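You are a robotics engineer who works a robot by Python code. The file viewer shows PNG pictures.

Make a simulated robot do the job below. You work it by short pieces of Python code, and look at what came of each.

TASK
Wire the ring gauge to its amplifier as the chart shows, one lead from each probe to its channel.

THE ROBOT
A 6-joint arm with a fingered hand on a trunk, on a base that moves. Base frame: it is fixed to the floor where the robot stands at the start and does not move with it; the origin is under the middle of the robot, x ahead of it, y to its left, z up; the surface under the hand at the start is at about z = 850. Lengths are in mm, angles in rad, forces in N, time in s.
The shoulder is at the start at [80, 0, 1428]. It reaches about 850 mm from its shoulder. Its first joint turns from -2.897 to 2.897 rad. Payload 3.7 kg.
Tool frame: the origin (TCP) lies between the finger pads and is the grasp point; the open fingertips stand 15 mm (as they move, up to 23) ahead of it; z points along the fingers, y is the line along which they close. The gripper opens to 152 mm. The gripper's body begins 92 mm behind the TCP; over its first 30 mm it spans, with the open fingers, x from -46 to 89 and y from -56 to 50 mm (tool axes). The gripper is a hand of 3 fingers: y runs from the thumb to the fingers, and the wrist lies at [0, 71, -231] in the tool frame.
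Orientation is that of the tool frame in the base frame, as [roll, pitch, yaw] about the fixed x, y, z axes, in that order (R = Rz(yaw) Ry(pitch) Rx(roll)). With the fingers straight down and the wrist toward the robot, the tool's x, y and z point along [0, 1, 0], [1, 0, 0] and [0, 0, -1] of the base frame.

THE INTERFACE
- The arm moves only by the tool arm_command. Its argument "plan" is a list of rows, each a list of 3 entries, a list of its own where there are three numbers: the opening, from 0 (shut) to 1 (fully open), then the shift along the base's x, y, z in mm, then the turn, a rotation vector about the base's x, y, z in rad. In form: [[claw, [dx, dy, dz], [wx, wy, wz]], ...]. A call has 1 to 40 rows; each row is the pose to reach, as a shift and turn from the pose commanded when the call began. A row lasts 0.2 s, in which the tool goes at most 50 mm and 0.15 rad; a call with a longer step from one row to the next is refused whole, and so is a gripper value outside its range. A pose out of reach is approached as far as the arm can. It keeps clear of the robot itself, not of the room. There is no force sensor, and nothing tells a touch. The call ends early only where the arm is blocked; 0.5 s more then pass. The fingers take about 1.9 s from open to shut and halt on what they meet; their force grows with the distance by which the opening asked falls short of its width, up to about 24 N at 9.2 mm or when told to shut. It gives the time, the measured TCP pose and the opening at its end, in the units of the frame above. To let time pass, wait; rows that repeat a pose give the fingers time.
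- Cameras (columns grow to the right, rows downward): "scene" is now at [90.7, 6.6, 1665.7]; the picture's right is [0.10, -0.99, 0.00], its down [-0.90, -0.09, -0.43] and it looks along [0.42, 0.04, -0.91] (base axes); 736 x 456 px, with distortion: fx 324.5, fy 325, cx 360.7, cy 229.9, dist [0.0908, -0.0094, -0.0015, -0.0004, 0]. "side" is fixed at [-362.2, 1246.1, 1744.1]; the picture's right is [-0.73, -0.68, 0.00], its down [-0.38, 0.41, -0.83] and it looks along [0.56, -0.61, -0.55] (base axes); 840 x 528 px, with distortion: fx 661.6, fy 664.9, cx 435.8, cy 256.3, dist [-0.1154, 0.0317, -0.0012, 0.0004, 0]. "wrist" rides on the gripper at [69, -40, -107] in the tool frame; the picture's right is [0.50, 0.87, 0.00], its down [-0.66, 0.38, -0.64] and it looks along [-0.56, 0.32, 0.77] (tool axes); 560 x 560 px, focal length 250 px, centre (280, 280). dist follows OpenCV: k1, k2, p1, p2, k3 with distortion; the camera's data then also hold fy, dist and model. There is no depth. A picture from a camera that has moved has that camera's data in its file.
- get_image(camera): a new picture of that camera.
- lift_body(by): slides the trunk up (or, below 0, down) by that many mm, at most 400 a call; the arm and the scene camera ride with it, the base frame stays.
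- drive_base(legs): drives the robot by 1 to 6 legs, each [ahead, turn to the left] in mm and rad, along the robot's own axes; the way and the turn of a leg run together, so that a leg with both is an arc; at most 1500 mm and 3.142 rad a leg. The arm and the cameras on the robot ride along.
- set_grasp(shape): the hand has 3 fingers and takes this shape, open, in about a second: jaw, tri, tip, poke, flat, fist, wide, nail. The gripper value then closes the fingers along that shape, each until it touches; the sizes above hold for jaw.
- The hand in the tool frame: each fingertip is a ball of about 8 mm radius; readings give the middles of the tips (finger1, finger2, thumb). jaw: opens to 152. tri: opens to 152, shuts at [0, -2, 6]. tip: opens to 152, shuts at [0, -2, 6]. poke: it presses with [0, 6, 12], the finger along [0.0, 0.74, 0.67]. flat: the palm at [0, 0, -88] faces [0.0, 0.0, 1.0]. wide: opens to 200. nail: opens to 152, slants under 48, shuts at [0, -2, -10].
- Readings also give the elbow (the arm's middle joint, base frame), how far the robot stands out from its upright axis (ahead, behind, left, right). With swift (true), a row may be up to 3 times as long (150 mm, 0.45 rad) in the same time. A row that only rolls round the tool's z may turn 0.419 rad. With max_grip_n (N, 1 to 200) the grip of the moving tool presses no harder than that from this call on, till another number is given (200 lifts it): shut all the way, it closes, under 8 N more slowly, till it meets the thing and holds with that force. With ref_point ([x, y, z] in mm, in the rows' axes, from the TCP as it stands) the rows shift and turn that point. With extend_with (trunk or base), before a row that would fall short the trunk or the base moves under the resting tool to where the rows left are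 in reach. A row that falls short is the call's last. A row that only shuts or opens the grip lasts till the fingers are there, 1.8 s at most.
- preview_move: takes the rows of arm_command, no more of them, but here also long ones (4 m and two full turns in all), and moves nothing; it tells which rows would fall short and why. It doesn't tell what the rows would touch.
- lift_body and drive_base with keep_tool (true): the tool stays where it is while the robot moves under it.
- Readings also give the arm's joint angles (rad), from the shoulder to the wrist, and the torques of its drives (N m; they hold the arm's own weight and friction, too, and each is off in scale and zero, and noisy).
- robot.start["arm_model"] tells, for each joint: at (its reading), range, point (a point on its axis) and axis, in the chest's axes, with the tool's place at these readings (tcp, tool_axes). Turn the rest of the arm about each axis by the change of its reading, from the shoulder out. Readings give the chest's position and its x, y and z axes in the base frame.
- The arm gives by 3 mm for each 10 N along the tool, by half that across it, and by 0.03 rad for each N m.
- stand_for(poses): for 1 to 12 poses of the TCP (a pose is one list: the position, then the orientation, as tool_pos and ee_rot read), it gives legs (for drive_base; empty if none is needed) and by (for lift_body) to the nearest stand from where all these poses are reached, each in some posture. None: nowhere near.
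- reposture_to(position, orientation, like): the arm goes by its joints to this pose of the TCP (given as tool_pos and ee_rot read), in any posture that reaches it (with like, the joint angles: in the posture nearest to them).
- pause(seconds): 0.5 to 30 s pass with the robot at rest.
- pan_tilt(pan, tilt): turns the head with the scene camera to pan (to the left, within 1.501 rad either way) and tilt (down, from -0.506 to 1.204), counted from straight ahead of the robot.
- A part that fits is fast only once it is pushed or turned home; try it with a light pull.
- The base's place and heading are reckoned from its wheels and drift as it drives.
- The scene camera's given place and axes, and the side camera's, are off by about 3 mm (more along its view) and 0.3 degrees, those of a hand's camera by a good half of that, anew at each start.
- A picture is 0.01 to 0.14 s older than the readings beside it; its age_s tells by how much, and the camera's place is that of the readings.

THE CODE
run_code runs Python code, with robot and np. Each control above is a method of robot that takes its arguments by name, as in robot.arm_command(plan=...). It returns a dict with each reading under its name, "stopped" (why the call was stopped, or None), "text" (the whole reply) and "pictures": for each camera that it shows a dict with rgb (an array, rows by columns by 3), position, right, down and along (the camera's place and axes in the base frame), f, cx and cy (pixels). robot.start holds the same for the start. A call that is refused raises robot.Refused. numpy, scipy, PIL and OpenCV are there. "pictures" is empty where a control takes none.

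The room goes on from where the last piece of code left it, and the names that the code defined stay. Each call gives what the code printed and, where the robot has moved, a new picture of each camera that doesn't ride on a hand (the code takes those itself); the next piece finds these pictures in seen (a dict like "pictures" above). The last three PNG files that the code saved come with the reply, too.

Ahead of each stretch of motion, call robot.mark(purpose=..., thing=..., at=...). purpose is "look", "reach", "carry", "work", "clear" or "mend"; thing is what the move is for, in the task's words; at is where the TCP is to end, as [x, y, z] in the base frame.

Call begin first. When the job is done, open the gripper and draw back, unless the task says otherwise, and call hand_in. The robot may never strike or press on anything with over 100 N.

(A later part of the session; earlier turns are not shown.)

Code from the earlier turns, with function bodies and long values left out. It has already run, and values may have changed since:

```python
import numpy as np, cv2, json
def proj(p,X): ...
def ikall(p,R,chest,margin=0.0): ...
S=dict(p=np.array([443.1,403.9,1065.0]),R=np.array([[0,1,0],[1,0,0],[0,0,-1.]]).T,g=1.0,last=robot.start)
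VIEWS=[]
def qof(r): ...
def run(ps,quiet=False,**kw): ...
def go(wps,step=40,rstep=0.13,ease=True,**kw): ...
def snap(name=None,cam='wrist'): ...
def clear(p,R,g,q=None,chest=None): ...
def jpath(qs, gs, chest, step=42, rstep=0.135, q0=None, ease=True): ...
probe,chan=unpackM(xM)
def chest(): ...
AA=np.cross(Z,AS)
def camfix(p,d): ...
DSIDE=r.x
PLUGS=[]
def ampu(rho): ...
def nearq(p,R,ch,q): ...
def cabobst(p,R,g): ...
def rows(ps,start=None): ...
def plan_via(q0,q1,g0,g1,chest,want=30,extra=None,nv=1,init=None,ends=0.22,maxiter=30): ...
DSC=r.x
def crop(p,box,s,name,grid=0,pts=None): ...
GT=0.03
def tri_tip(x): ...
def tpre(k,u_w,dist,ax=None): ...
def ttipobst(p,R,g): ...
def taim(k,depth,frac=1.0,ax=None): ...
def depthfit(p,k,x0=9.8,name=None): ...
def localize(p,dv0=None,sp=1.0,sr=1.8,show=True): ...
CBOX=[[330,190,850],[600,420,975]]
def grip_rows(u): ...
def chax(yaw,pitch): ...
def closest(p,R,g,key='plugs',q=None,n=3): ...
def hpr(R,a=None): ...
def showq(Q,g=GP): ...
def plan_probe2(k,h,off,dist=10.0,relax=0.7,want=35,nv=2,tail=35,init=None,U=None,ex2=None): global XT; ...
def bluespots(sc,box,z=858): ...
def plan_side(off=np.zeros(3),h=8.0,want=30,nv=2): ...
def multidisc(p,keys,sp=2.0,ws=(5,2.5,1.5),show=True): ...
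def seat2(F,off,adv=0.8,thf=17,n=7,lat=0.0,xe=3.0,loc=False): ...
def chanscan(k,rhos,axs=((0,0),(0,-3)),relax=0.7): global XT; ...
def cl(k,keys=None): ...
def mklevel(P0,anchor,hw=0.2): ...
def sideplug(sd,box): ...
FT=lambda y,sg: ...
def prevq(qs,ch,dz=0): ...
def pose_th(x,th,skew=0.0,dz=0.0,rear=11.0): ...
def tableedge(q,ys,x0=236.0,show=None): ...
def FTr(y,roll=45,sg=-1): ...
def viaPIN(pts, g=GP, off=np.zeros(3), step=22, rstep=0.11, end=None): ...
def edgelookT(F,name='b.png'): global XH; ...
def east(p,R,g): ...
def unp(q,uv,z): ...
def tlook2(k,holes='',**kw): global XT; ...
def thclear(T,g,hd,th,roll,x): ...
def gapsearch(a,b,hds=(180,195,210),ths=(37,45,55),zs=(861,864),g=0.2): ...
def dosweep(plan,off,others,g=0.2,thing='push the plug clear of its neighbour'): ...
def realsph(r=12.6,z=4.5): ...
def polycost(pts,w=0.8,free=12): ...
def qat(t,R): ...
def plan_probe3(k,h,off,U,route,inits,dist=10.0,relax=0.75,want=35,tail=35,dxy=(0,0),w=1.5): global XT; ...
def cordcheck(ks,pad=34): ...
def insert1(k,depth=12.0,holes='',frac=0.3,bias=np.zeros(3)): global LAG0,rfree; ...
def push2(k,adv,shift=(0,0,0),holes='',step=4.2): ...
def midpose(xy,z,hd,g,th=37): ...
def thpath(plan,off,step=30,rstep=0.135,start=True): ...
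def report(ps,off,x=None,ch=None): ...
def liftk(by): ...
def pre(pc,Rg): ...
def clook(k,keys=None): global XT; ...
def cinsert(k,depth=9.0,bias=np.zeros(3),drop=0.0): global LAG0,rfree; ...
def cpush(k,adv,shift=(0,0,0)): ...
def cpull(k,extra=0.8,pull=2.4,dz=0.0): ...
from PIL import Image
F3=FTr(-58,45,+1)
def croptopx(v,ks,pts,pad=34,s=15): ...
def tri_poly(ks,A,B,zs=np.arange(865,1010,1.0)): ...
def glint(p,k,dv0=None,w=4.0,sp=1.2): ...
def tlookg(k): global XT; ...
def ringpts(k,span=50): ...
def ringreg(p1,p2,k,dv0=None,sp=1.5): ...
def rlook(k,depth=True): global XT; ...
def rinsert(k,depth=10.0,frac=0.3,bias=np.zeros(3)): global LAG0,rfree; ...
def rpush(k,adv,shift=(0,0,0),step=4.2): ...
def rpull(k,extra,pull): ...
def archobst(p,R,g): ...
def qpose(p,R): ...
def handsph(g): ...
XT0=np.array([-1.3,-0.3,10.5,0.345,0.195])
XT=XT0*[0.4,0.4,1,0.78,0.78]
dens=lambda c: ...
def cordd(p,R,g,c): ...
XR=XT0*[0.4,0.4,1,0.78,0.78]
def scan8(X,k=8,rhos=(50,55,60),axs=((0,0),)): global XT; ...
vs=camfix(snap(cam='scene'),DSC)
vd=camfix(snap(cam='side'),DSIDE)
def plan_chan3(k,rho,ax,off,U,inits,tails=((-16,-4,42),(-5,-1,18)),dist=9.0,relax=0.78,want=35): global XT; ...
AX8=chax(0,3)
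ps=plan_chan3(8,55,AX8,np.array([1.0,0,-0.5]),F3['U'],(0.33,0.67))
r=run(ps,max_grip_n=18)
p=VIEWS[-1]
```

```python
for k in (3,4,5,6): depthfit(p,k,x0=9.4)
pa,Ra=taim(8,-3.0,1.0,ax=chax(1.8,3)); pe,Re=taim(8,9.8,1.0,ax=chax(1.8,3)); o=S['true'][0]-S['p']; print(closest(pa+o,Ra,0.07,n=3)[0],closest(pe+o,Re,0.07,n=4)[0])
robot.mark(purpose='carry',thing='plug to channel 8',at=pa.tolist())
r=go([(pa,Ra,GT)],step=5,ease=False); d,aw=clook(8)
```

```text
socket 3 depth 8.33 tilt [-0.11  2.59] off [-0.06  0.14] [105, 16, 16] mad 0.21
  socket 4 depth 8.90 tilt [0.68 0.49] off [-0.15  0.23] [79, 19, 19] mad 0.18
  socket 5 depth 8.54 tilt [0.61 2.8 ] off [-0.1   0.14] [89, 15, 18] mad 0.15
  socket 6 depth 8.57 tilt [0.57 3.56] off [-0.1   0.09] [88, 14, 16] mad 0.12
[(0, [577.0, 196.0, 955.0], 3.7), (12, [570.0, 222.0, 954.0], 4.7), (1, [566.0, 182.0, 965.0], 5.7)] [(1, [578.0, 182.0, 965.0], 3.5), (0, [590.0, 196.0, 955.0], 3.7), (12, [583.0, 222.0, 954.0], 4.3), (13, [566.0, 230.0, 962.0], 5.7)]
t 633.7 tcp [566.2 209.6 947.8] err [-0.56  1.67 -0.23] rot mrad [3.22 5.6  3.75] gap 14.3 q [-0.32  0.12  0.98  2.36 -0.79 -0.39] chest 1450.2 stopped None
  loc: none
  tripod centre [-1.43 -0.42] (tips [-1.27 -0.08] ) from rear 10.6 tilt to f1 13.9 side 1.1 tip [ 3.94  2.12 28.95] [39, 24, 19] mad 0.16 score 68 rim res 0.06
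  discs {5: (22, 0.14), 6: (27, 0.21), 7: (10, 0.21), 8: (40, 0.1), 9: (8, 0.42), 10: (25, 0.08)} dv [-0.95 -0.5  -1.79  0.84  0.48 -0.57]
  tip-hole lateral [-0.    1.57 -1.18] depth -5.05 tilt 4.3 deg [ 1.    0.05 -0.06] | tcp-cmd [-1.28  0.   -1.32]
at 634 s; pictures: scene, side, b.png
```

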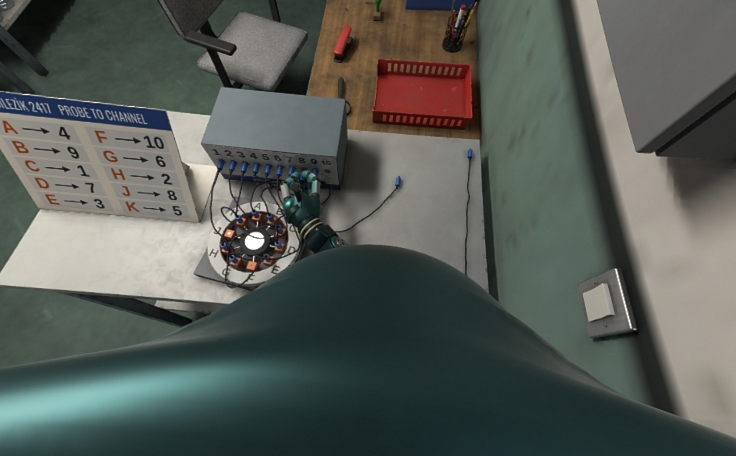

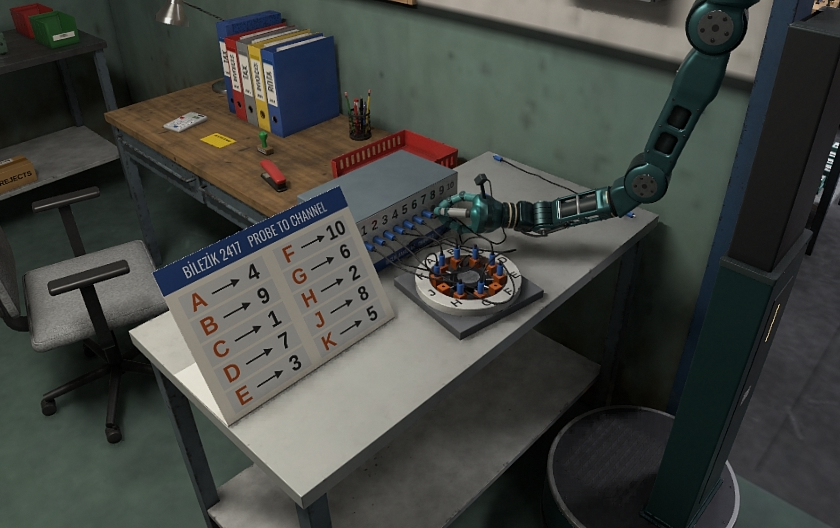

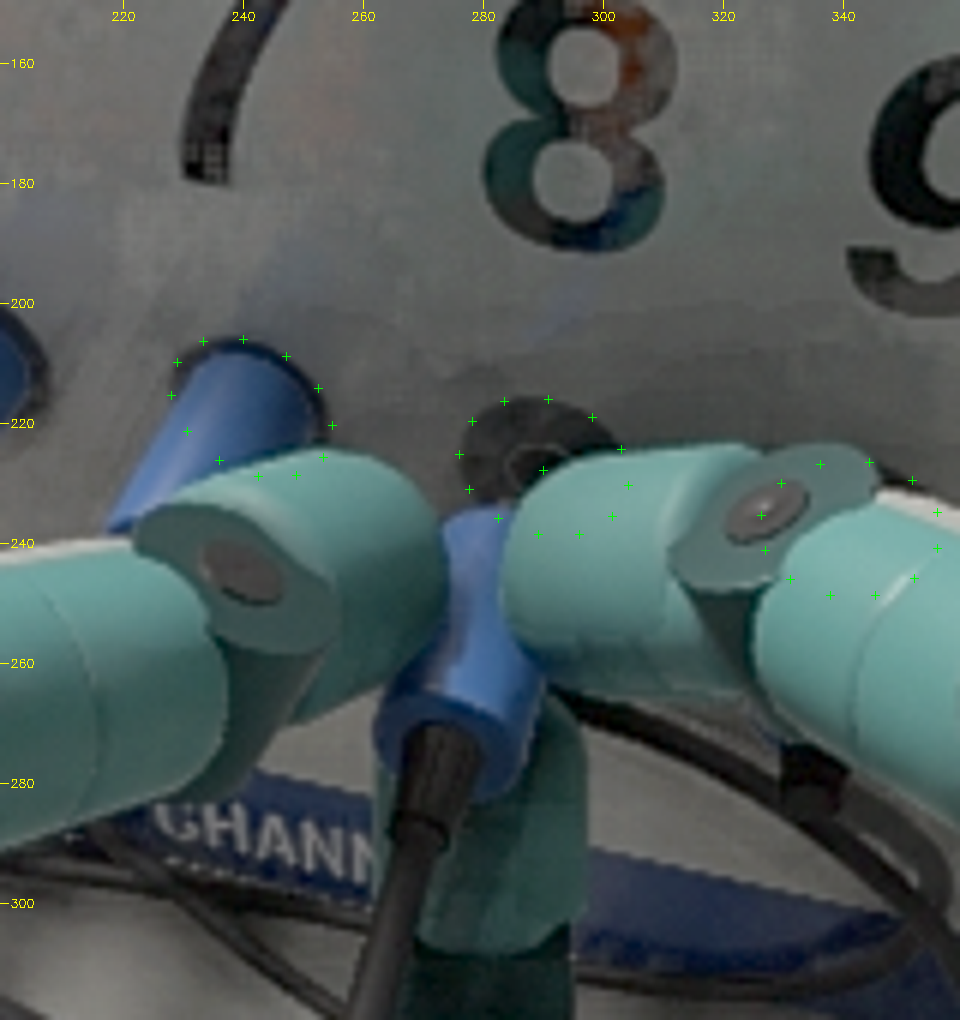

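```python
pa,Ra=taim(8,-2.2,0.0)
r=go([(pa,Ra,GT)],step=5,ease=False); d,aw=clook(8)
```

```text
t 634.2 tcp [569.3 207.4 948.5] err [-0.3   1.03 -0.71] rot mrad [4.94 3.2  0.99] gap 14.3 q [-0.31  0.12  0.97  2.35 -0.8  -0.38] chest 1450.2 stopped None
  loc: none
  tripod centre [-1.55 -0.36] (tips [-1.27 -0.08] ) from rear 10.4 tilt to f1 14.2 side 1.2 tip [ 4.04  2.24 29.18] [36, 33, 20] mad 0.17 score 76 rim res 0.02
  discs {5: (21, 0.09), 6: (29, 0.14), 7: (11, 0.24), 8: (31, 0.1)} dv [-0.69 -0.48 -0.55  1.15  0.12 -0.71]
  tip-hole lateral [ 0.   -0.73 -0.61] depth -1.50 tilt 3.9 deg [ 1.    0.04 -0.05] | tcp-cmd [-0.84 -0.56 -1.85]
at 634 s; pictures: scene, side, b.png
```

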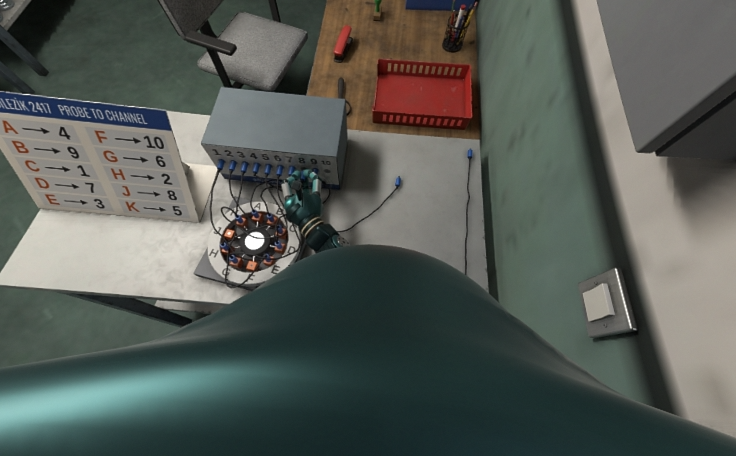

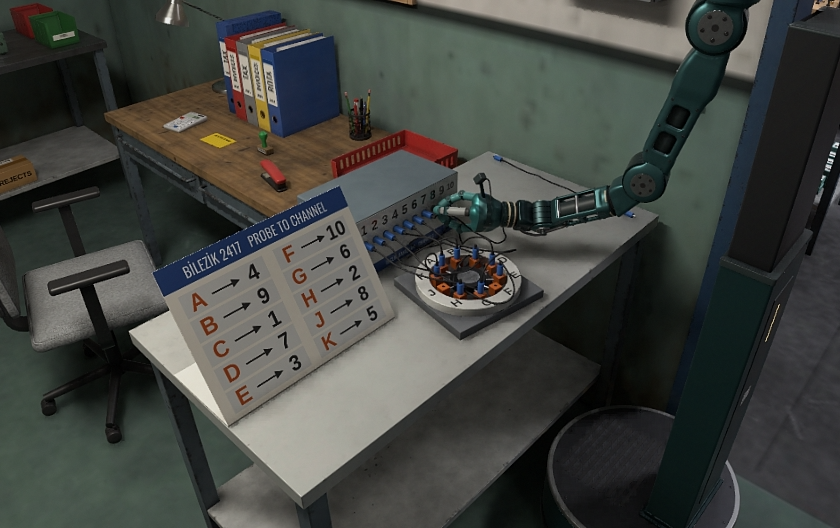

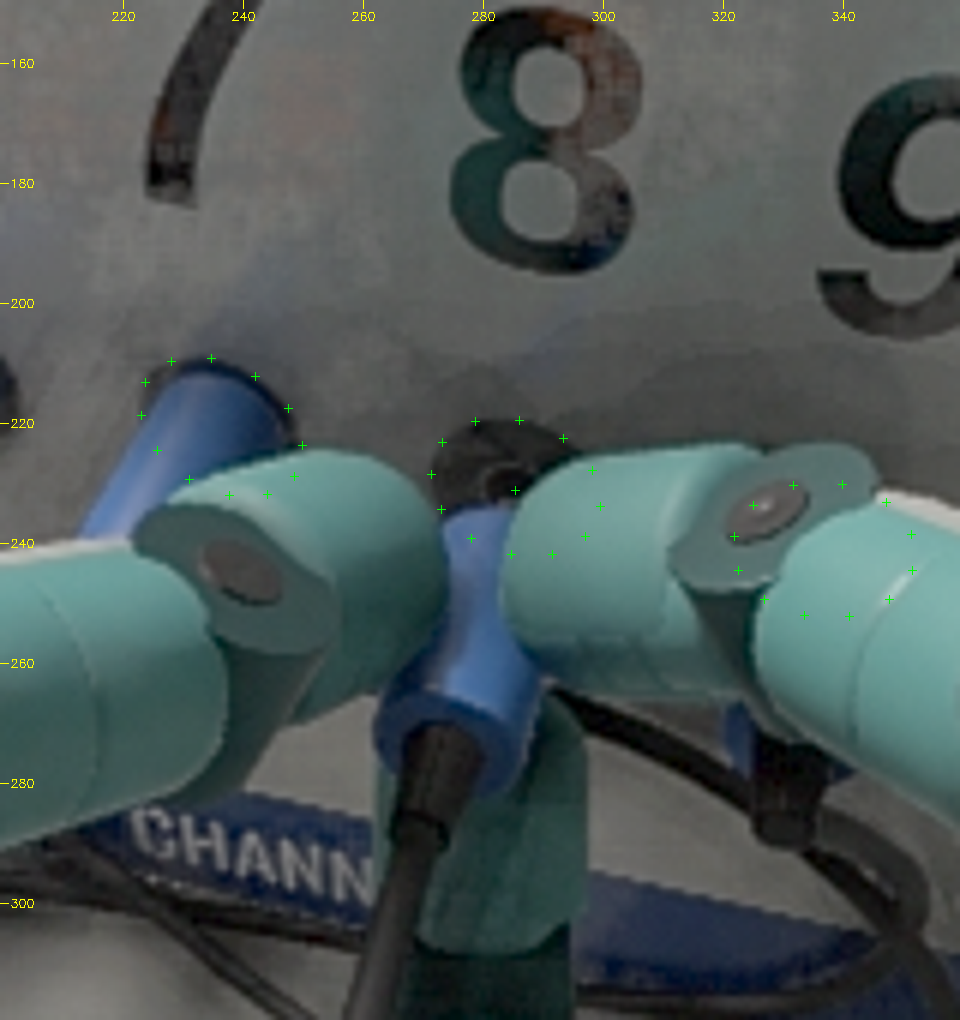

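```python
d,aw=cinsert(8,8,bias=np.array([0,-0.25,0]),drop=0.4)
```

```text
t 635.3 tcp [576.4 207.4 948.4] err [-2.7   0.54 -1.01] rot mrad [4.41 2.22 1.86] gap 14.4 q [-0.31  0.15  0.93  2.35 -0.81 -0.39] chest 1449.1 stopped None
  force [ 4.56  0.95 -1.33] lag 2.4
  loc: none
  tripod centre [-1.99 -0.16] (tips [-1.92  0.35] ) from rear 10.4 tilt to f1 15.0 side 2.1 tip [ 4.04  2.25 29.  ] [35, 27, 17] mad 0.20 score 65 rim res 0.16
  discs {5: (19, 0.17), 6: (23, 0.28), 7: (9, 0.19), 8: (18, 0.34)} dv [-0.75 -1.16 -0.92  1.31  0.23 -1.11]
  tip-hole lateral [-0.    0.45 -0.7 ] depth 4.63 tilt 3.0 deg [ 1.    0.04 -0.03] | tcp-cmd [-4.04  0.16 -2.24]
  socket 8 depth 4.19 tilt [-1.85 -1.82] off [ 0.02 -0.01] [35, 28, 16] mad 0.19
at 635 s; pictures: scene, side, b.png
```

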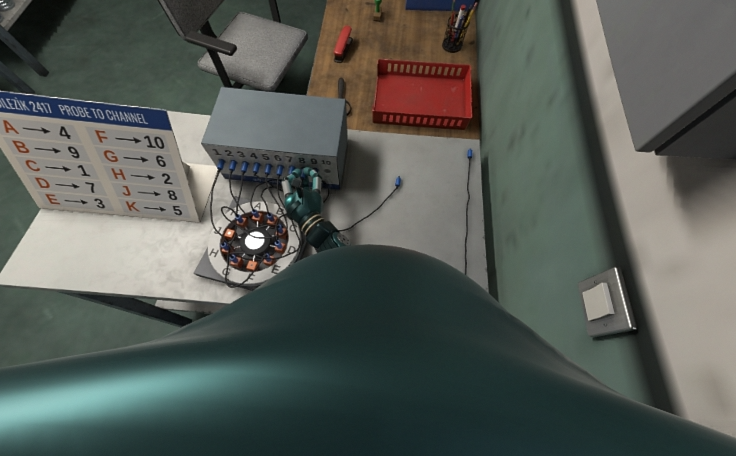

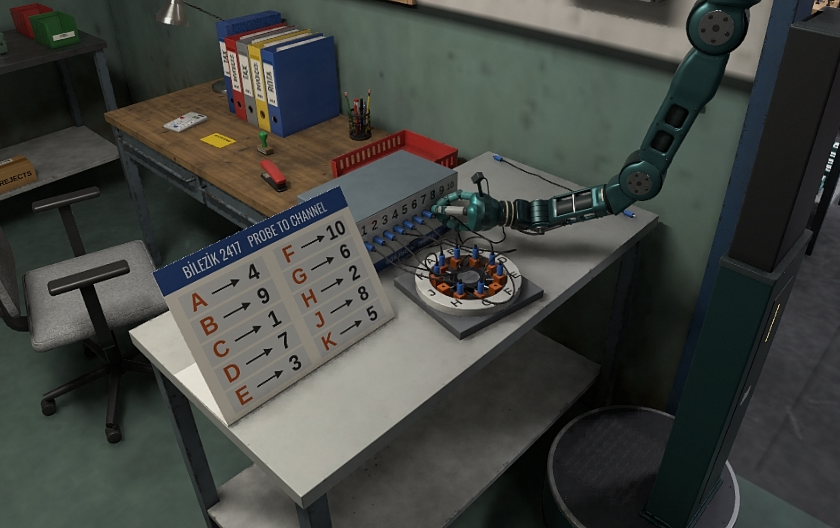

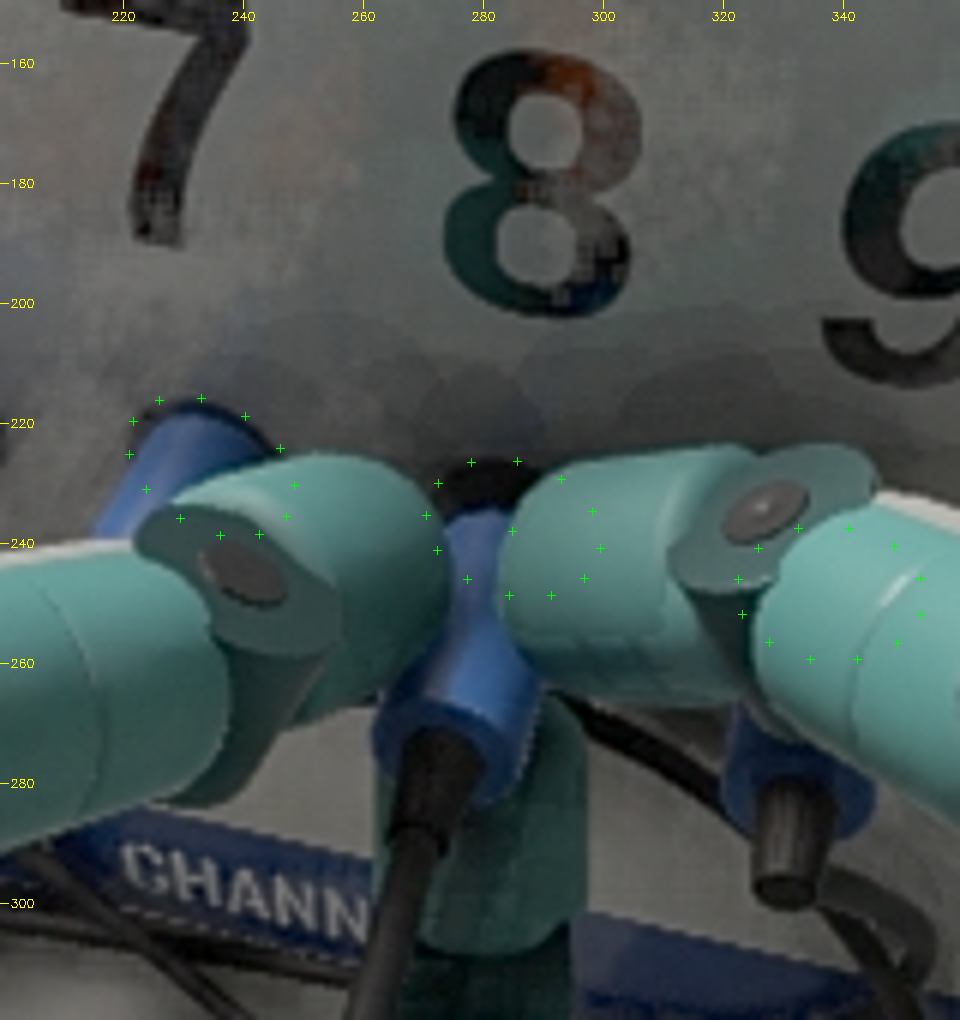

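```python
d,aw=cpush(8,7.5,shift=(0,0.0,-0.5))
```

```text
t 636.2 tcp [580.  207.4 949. ] err [-6.6   0.54  0.09] rot mrad [4.07 4.41 6.37] gap 14.2 q [-0.3   0.17  0.91  2.35 -0.82 -0.39] chest 1450.5 stopped None
  force [10.27  1.3  -0.94] lag 6.3
  loc: none
  tripod centre [-1.94 -0.08] (tips [-1.92  0.68] ) from rear 11.0 tilt to f1 15.9 side 2.8 tip [ 4.41  2.22 28.31] [37, 26, 14] mad 0.17 score 64 rim res 0.13
  discs {5: (22, 0.13), 6: (30, 0.13), 7: (11, 0.2), 8: (10, 0.22)} dv [-0.52 -0.63 -0.79  1.29  0.14 -1.1 ]
  tip-hole lateral [ 0.   -0.03 -0.23] depth 6.52 tilt 2.3 deg [ 1.    0.04 -0.02] | tcp-cmd [-9.09 -0.15 -1.71]
  socket 8 depth 6.33 tilt [-2.49 -1.02] off [0.07 0.  ] [39, 26, 13] mad 0.17
at 636 s; pictures: scene, side, b.png
```

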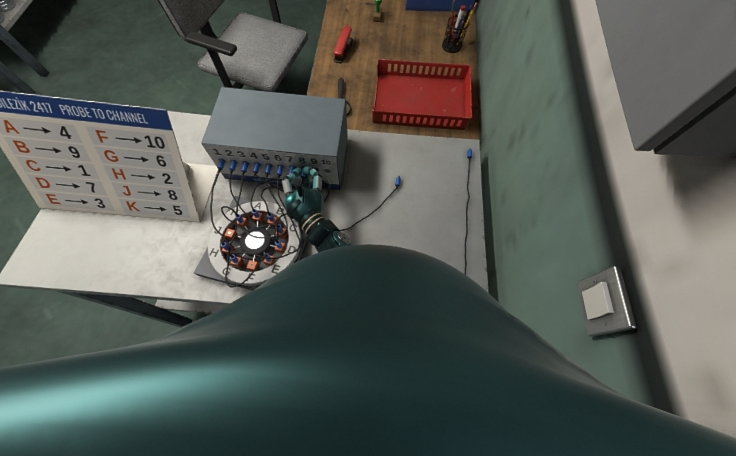

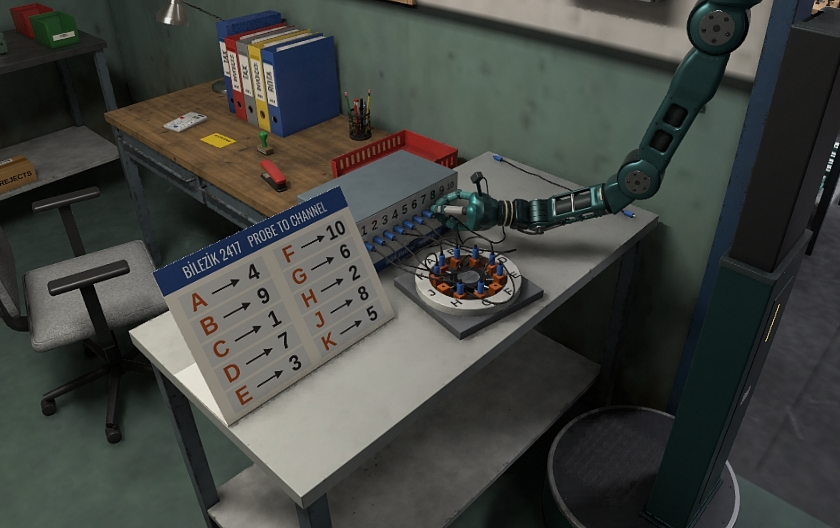

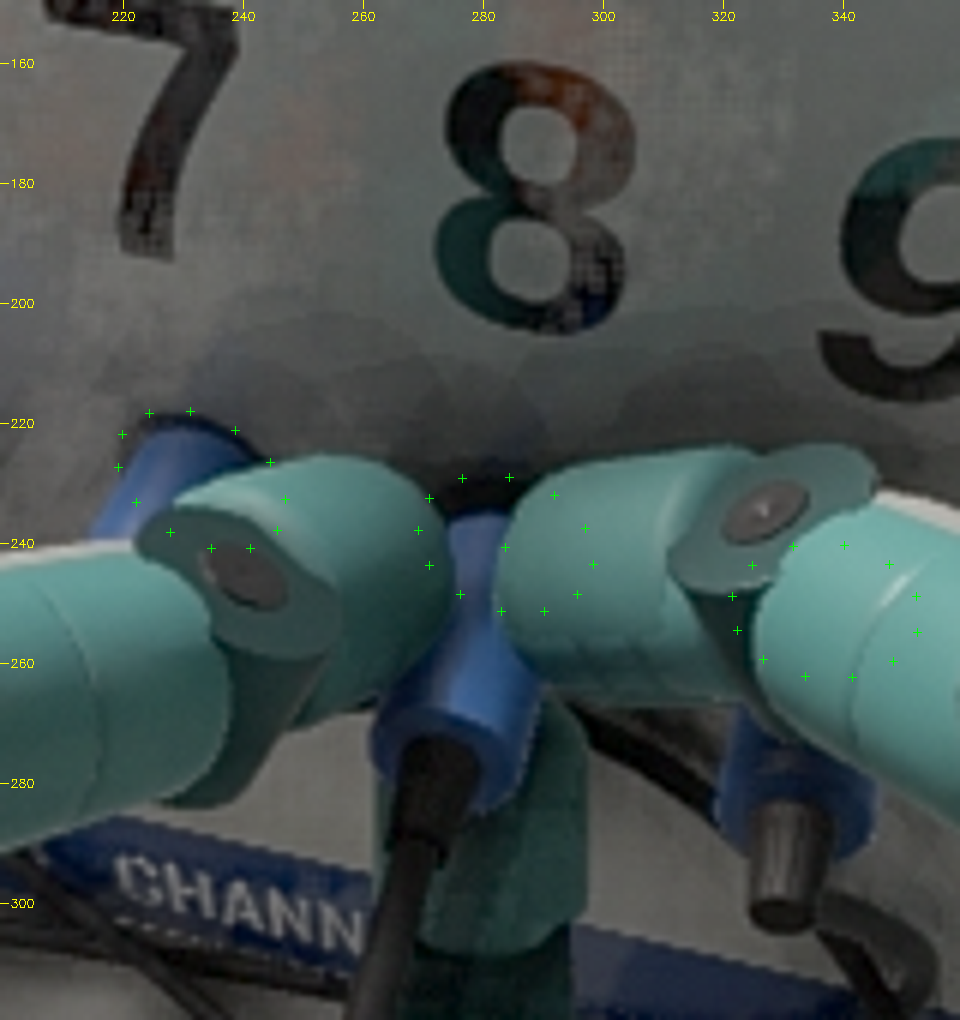

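```python
d,aw=cpush(8,3.2,shift=(0,0.5,-0.2))
```

```text
t 636.8 tcp [582.3 208.3 948.4] err [-7.5   0.94 -0.31] rot mrad [4.65 3.61 5.12] gap 14.3 q [-0.3   0.18  0.88  2.35 -0.83 -0.39] chest 1450.5 stopped None
  force [11.11  1.95 -1.07] lag 7.2
  loc: none
  tripod centre [-1.96 -0.04] (tips [-1.92  0.68] ) from rear 11.0 tilt to f1 17.8 side 2.6 tip [ 5.01  2.69 28.07] [29, 17, 16] mad 0.15 score 51 rim res 0.01
  discs {5: (26, 0.12), 6: (28, 0.17), 7: (11, 0.31), 10: (9, 0.51)} dv [-0.79 -1.74 -0.88 -0.16  0.28 -0.68]
  tip-hole lateral [ 0.   -0.58  0.33] depth 9.90 tilt 0.4 deg [1.   0.01 0.  ] | tcp-cmd [-8.91 -0.47 -1.32]
  socket 8 depth 10.14 tilt [-1.52  0.02] off [ 0.08 -0.01] [28, 18, 16] mad 0.14
at 637 s; pictures: scene, side, b.png
```

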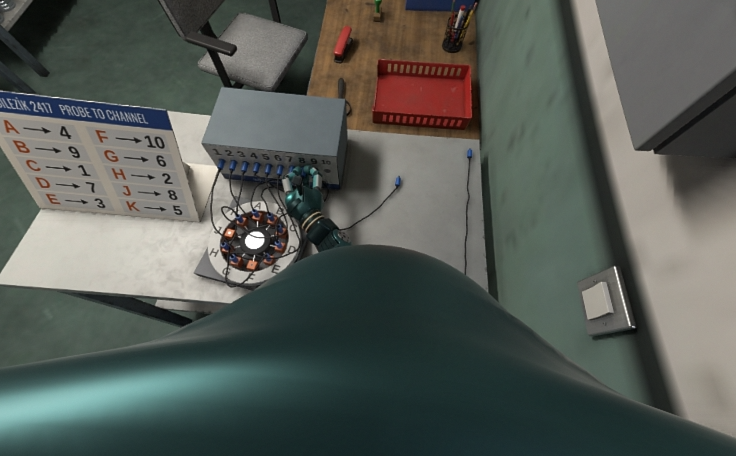

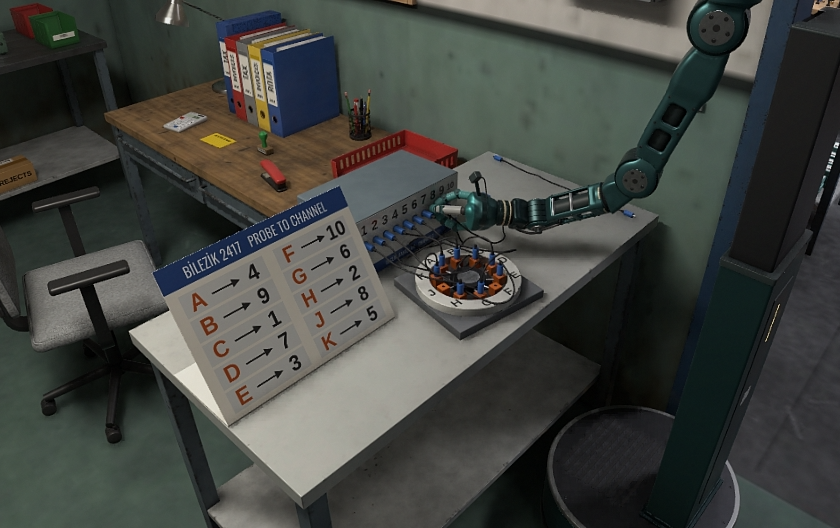

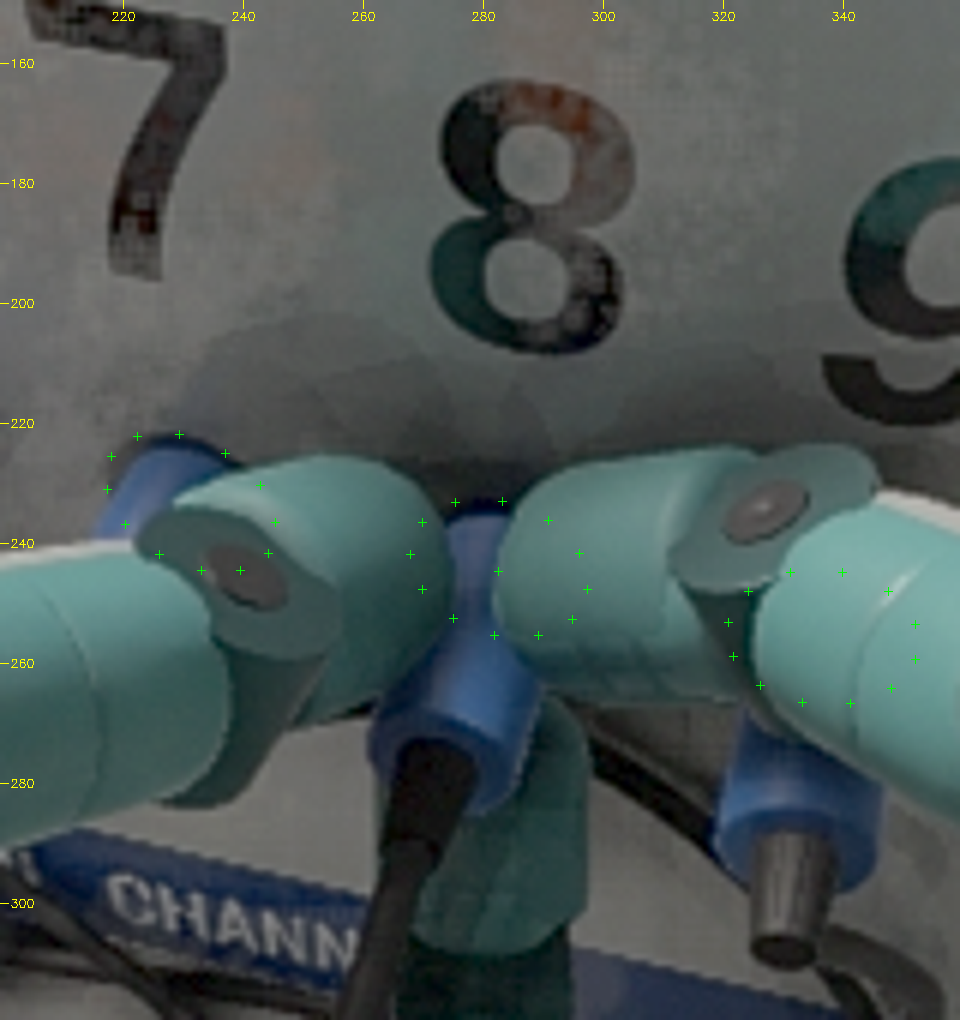

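```python
dd=cpull(8,0.4,2.2,dz=0.2)
```

```text
t 637.9 tcp [580.8 208.2 948.8] err [ 0.4   0.84 -0.11] rot mrad [3.8 4.8 1.5] gap 13.2 q [-0.31  0.17  0.91  2.35 -0.81 -0.39] chest 1450.5 stopped None
  force [ 0.25  0.33 -0.16] lag -0.7
  loc: none
  tripod centre [-1.27 -0.48] (tips [-1.3 -0.5] ) from rear 10.8 tilt to f1 16.7 side 2.9 tip [ 5.44  1.98 28.48] [32, 21, 18] mad 0.18 score 59 rim res 0.03
  discs {5: (22, 0.1), 6: (30, 0.16), 7: (13, 0.45), 10: (10, 0.58)} dv [ 0.13  0.8  -0.44 -0.57  0.1   2.49]
  tip-hole lateral [-0.    0.43  0.13] depth 10.11 tilt 1.4 deg [ 1.    0.02 -0.01] | tcp-cmd [ 0.26  0.01 -2.34]
  socket 8 depth 10.50 tilt [-0.72 -0.09] off [-0.01  0.01] [31, 17, 17] mad 0.18
at 638 s; pictures: scene, side, b.png
```

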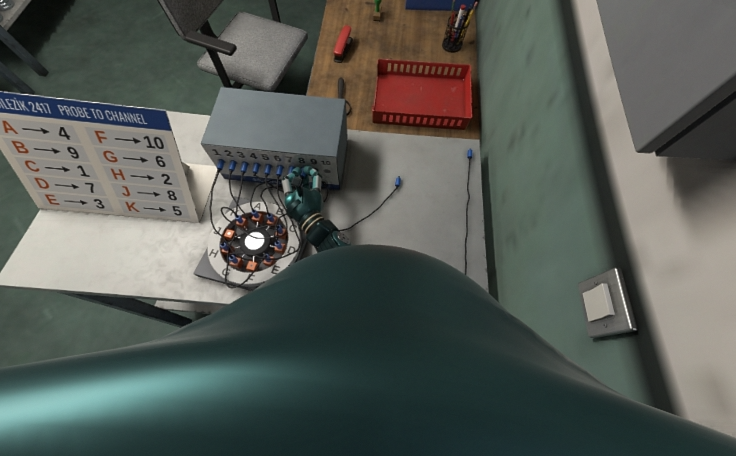

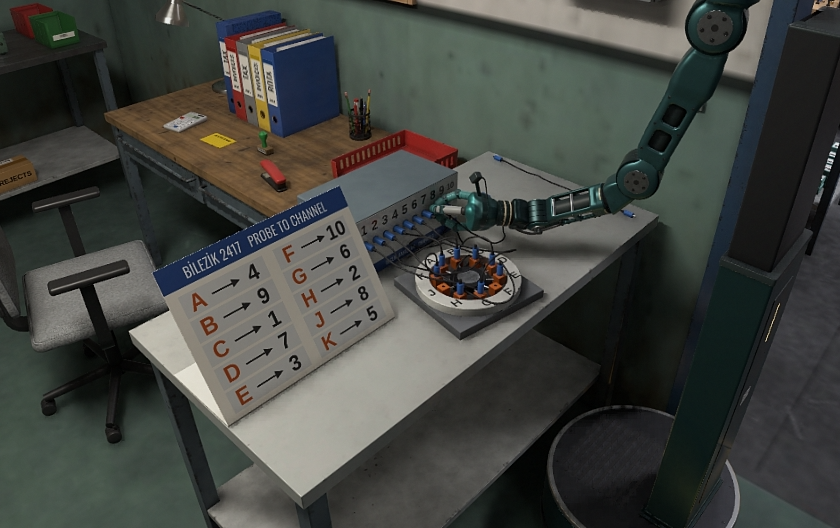

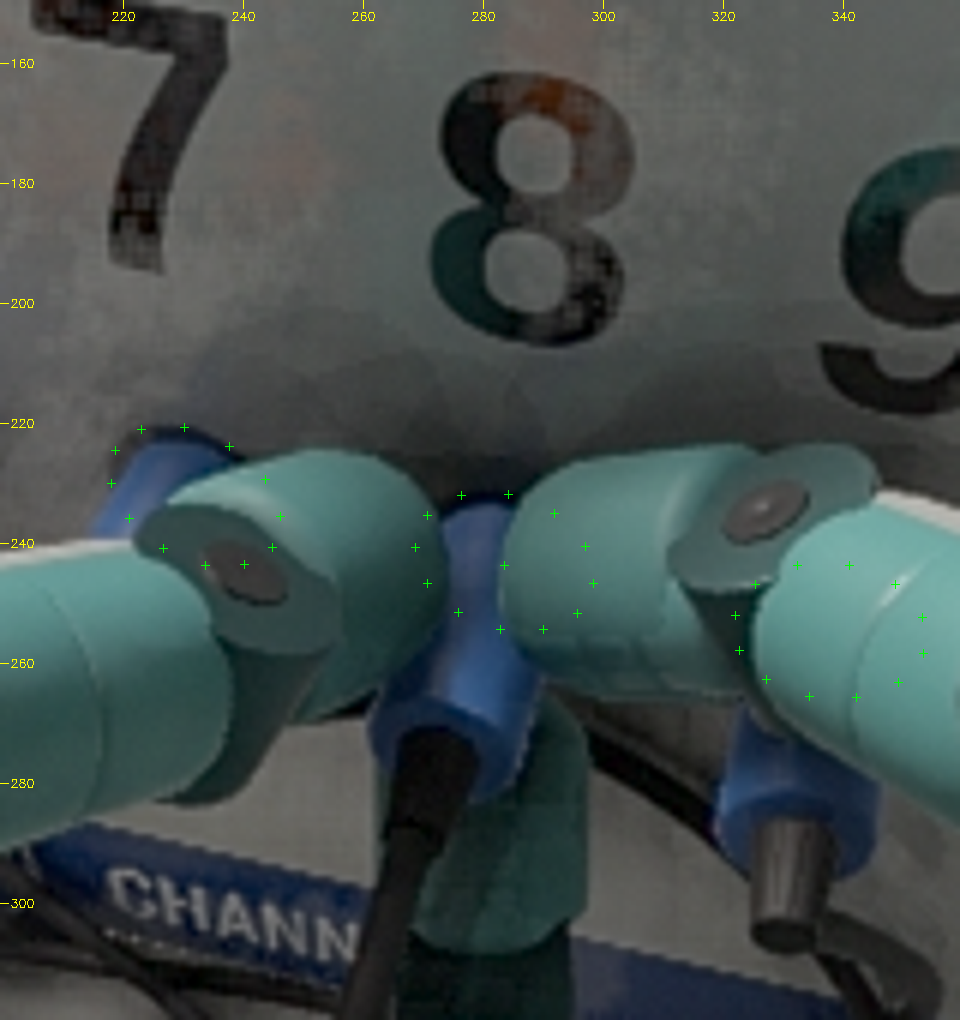

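```python
p=VIEWS[-1]; Image.fromarray(np.clip((p['rgb'].astype(float)/255)**0.75*255,0,255).astype(np.uint8)).resize((1120,1120),Image.LANCZOS).save('c.png')
vs=camfix(snap(cam='scene'),DSC); vd=camfix(snap(cam='side'),DSIDE)
for v,nm,box in ((vs,'a.png',(270,155,420,255)),(vd,'b.png',(420,165,570,275))):
    v=dict(v); v['rgb']=np.clip((v['rgb'].astype(float)/255)**0.6*255,0,255).astype(np.uint8); crop(v,box,8,nm,10)
p0,R0=S['p'].copy(),S['R'].copy(); o=S['true'][0]-S['p']; o=0.5*o+[0,0.3,0]; print(o,R0[:,2])
rel=[((0.3,0,0),0.10),((-2,0,0.8),0.135),((-11,-0.4,2),0.14),((-22,-1.5,3.5),0.15),((-33,-6,6),0.17),((-42,-19,14),0.2),((-46,-38,36),0.2),((-46,-60,66),0.2)]
PS=[(p0+np.array(d,float),R0,g_) for d,g_ in rel]; PLUGS.append(8)
for p_,R_,g_ in PS: print(p_.round(1),{k:round(float(v),1) for k,v in clear(p_+o,R_,g_).items() if v<40},closest(p_+o,R_,g_,n=3)[0],(p_+R_@handsph(g_)[6,:3]).round())
```

```text
[ 0.13  0.3  -1.17] [ 0.95  0.23 -0.2 ]
[580.7 207.4 948.9] {'amp': -2.2, 'gauge': 36.7, 'plugs': -1.7} [(6, [582.0, 207.0, 929.0], -1.7), (12, [583.0, 225.0, 955.0], 1.1), (0, [591.0, 195.0, 956.0], 2.0)] [582. 207. 930.]
[578.4 207.4 949.7] {'amp': -0.7, 'gauge': 36.5, 'plugs': 0.1} [(6, [579.0, 207.0, 927.0], 0.1), (12, [581.0, 227.0, 957.0], 1.6), (0, [590.0, 192.0, 959.0], 3.3)] [579. 206. 928.]
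[569.4 207.  950.9] {'amp': 8.2, 'gauge': 34.7, 'plugs': -0.0} [(6, [570.0, 206.0, 928.0], -0.0), (12, [572.0, 227.0, 958.0], 2.7), (0, [581.0, 192.0, 960.0], 3.8)] [570. 206. 929.]
[558.4 205.9 952.4] {'amp': 19.0, 'gauge': 33.7, 'plugs': 3.4} [(6, [559.0, 205.0, 929.0], 3.4), (0, [570.0, 190.0, 962.0], 4.8), (12, [561.0, 227.0, 960.0], 7.8)] [559. 205. 930.]
[547.4 201.4 954.9] {'amp': 29.5, 'gauge': 34.1, 'plugs': 8.7} [(0, [559.0, 184.0, 965.0], 8.7), (6, [548.0, 200.0, 930.0], 11.5), (12, [550.0, 224.0, 963.0], 14.7)] [548. 200. 931.]
[538.4 188.4 962.9] {'amp': 37.8, 'plugs': 17.9} [(6, [539.0, 187.0, 936.0], 17.9), (0, [551.0, 170.0, 975.0], 20.4), (12, [540.0, 213.0, 972.0], 24.3)] [538. 187. 937.]
[534.4 169.4 984.9] {'plugs': 22.8} [(6, [535.0, 168.0, 958.0], 22.8), (7, [517.0, 163.0, 949.0], 38.7), (12, [536.0, 194.0, 994.0], 46.0)] [534. 168. 959.]
[ 534.4  147.4 1014.9] {} [(6, [535.0, 146.0, 988.0], 48.0), (7, [517.0, 141.0, 979.0], 56.0), (8, [501.0, 137.0, 975.0], 68.5)] [534. 146. 989.]
at 638 s; pictures: c.png, a.png, b.png
```

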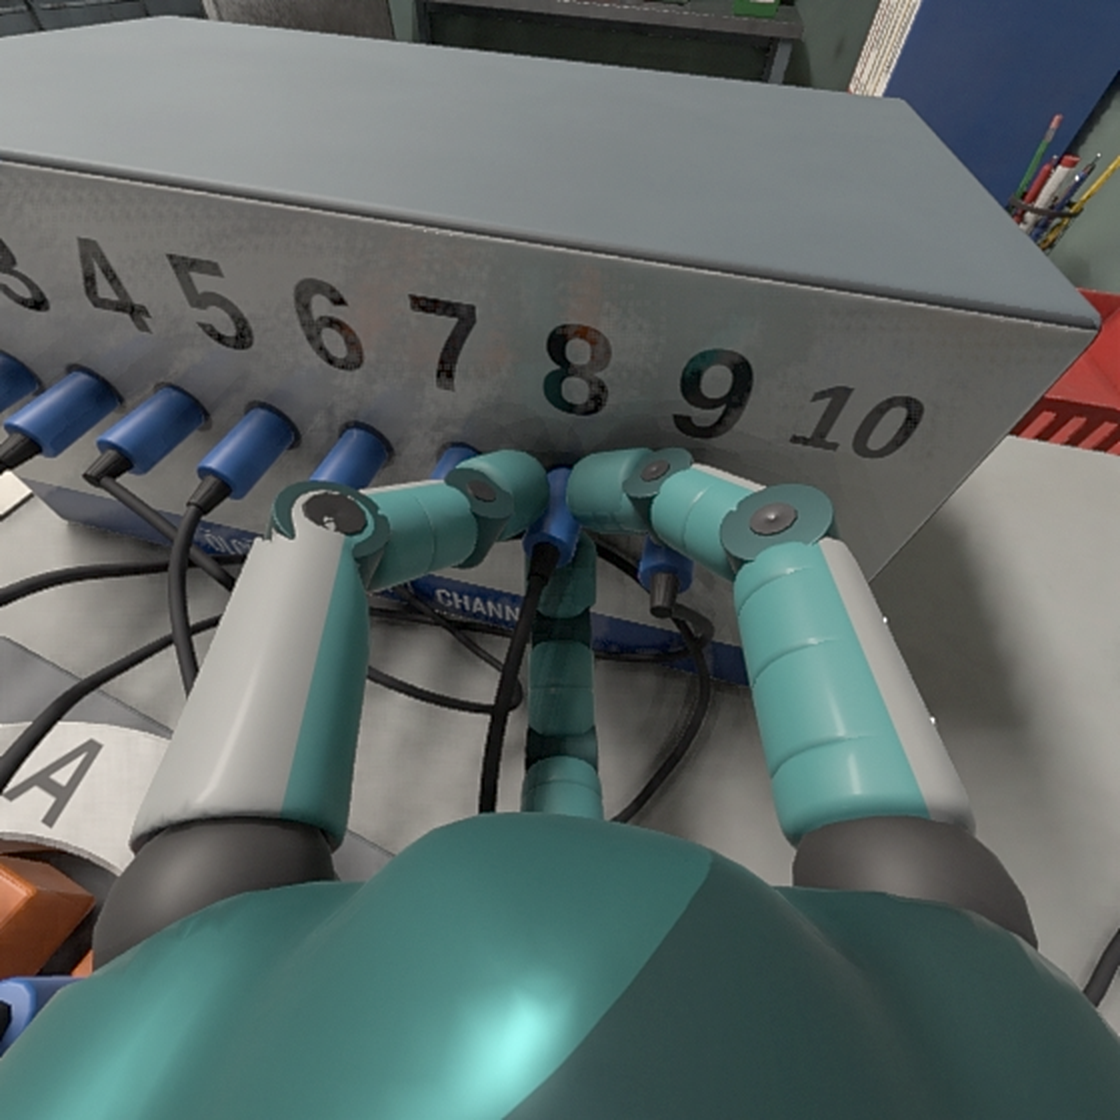

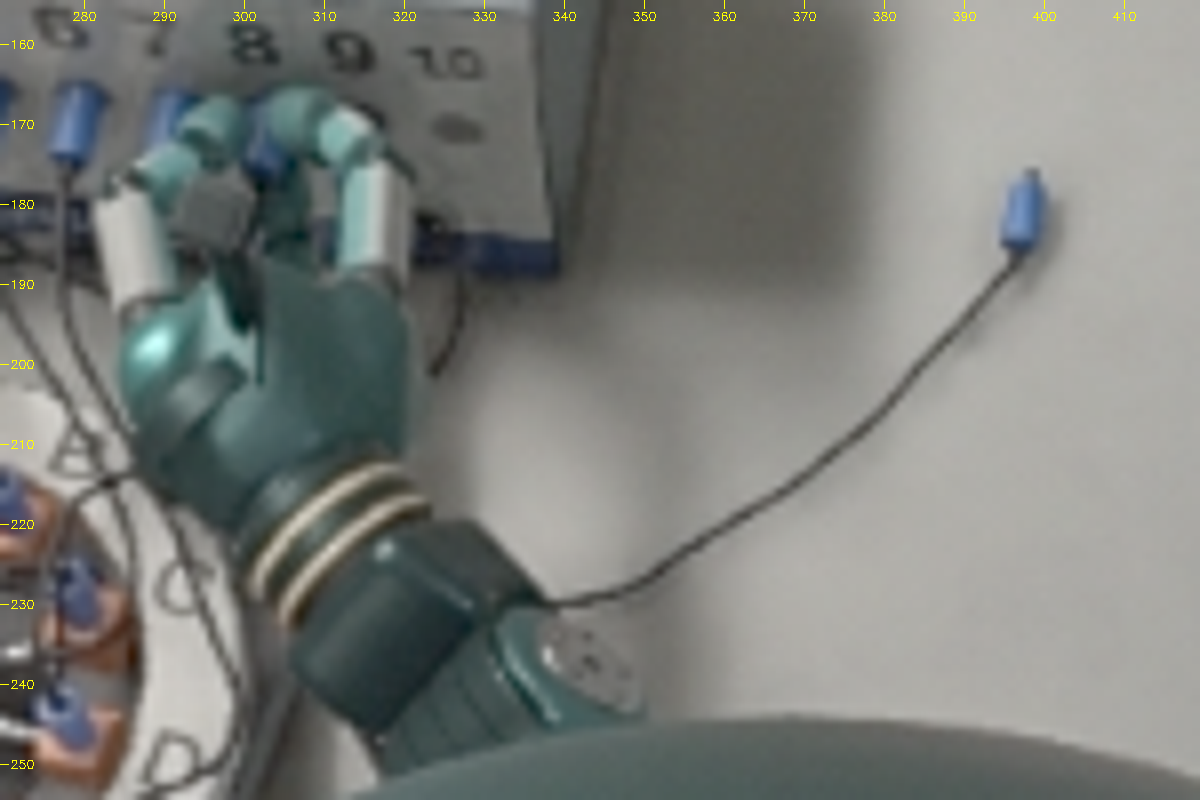

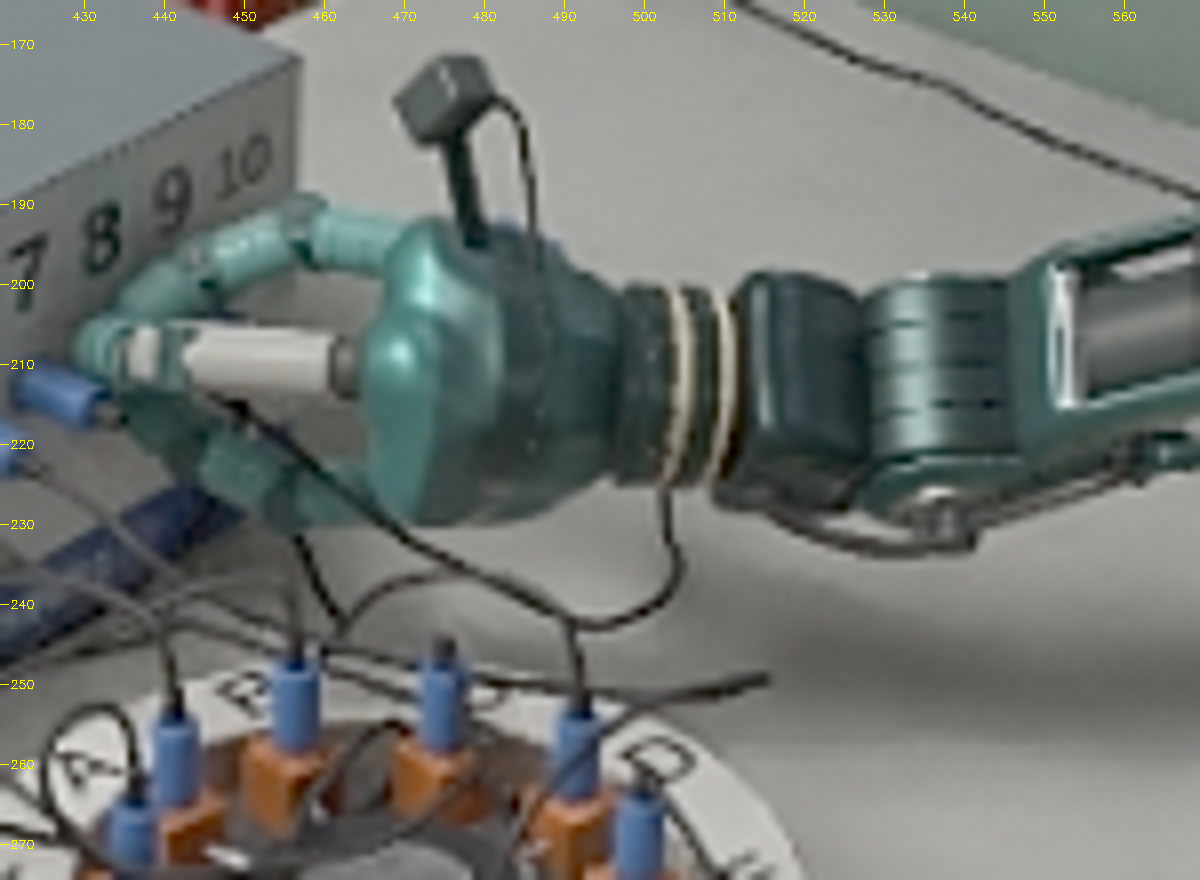

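```python
rel=[((0.3,0,0),0.10),((-2,0,0.5),0.135),((-11,-0.4,1.2),0.14),((-22,-1.5,2.4),0.15),((-33,-6,5),0.17),((-42,-19,14),0.2),((-46,-38,36),0.2),((-44,-62,64),0.2)]
PS=[(p0+np.array(d,float),R0,g_) for d,g_ in rel]
robot.mark(purpose='clear',thing='plug in channel 8',at=PS[-1][0].tolist())
r=run(PS,max_grip_n=8)
p=snap(); Image.fromarray(p['rgb']).resize((1120,1120),Image.LANCZOS).save('c.png')
try:
    localize(p); multidisc(p,[5,6,7,8,9,10],sp=1.3,ws=(4,2,1.5))
    for k in (6,7,8,9): depthfit(p,k,x0=9.4)
except Exception as e: print(e)
v=camfix(snap(cam='scene'),DSC); o_=bluespots(v,(375,165,420,200)); v=dict(v); v['rgb']=np.clip((v['rgb'].astype(float)/255)**0.6*255,0,255).astype(np.uint8); crop(v,(200,145,420,295),6,'a.png',20)
```

```text
t 640.1 tcp [ 536.1  145.8 1011.5] err [-0.3   0.44 -1.41] rot mrad [3.22 5.6  3.75] gap 29.7 q [-0.12 -0.12  1.52  1.93 -0.79  0.13] chest 1450.5 stopped None
  loc [10] dv [-0.7  -0.04 -0.64 -0.06  0.69  0.02] maxres 0.03
  discs {9: (6, 0.3), 10: (54, 0.07)} dv [-1.1  -0.03 -0.29  0.02  0.48  0.06]
  socket 6 depth 8.37 tilt [ 0.44 -0.49] off [-0.04  0.04] [23, 0, 0] mad 0.18
  socket 7 depth 9.40 tilt [0. 0.] off [0. 0.] [0, 0, 0] mad nan
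  socket 8 depth 9.40 tilt [0. 0.] off [0. 0.] [0, 0, 0] mad nan
  socket 9 depth 9.48 tilt [0.68 0.93] off [-0.22  0.06] [61, 11, 15] mad 0.17
   [397.9 181.6] [642.  -55.9] hd -5 34
at 640 s; pictures: scene, side, c.png, a.png
```

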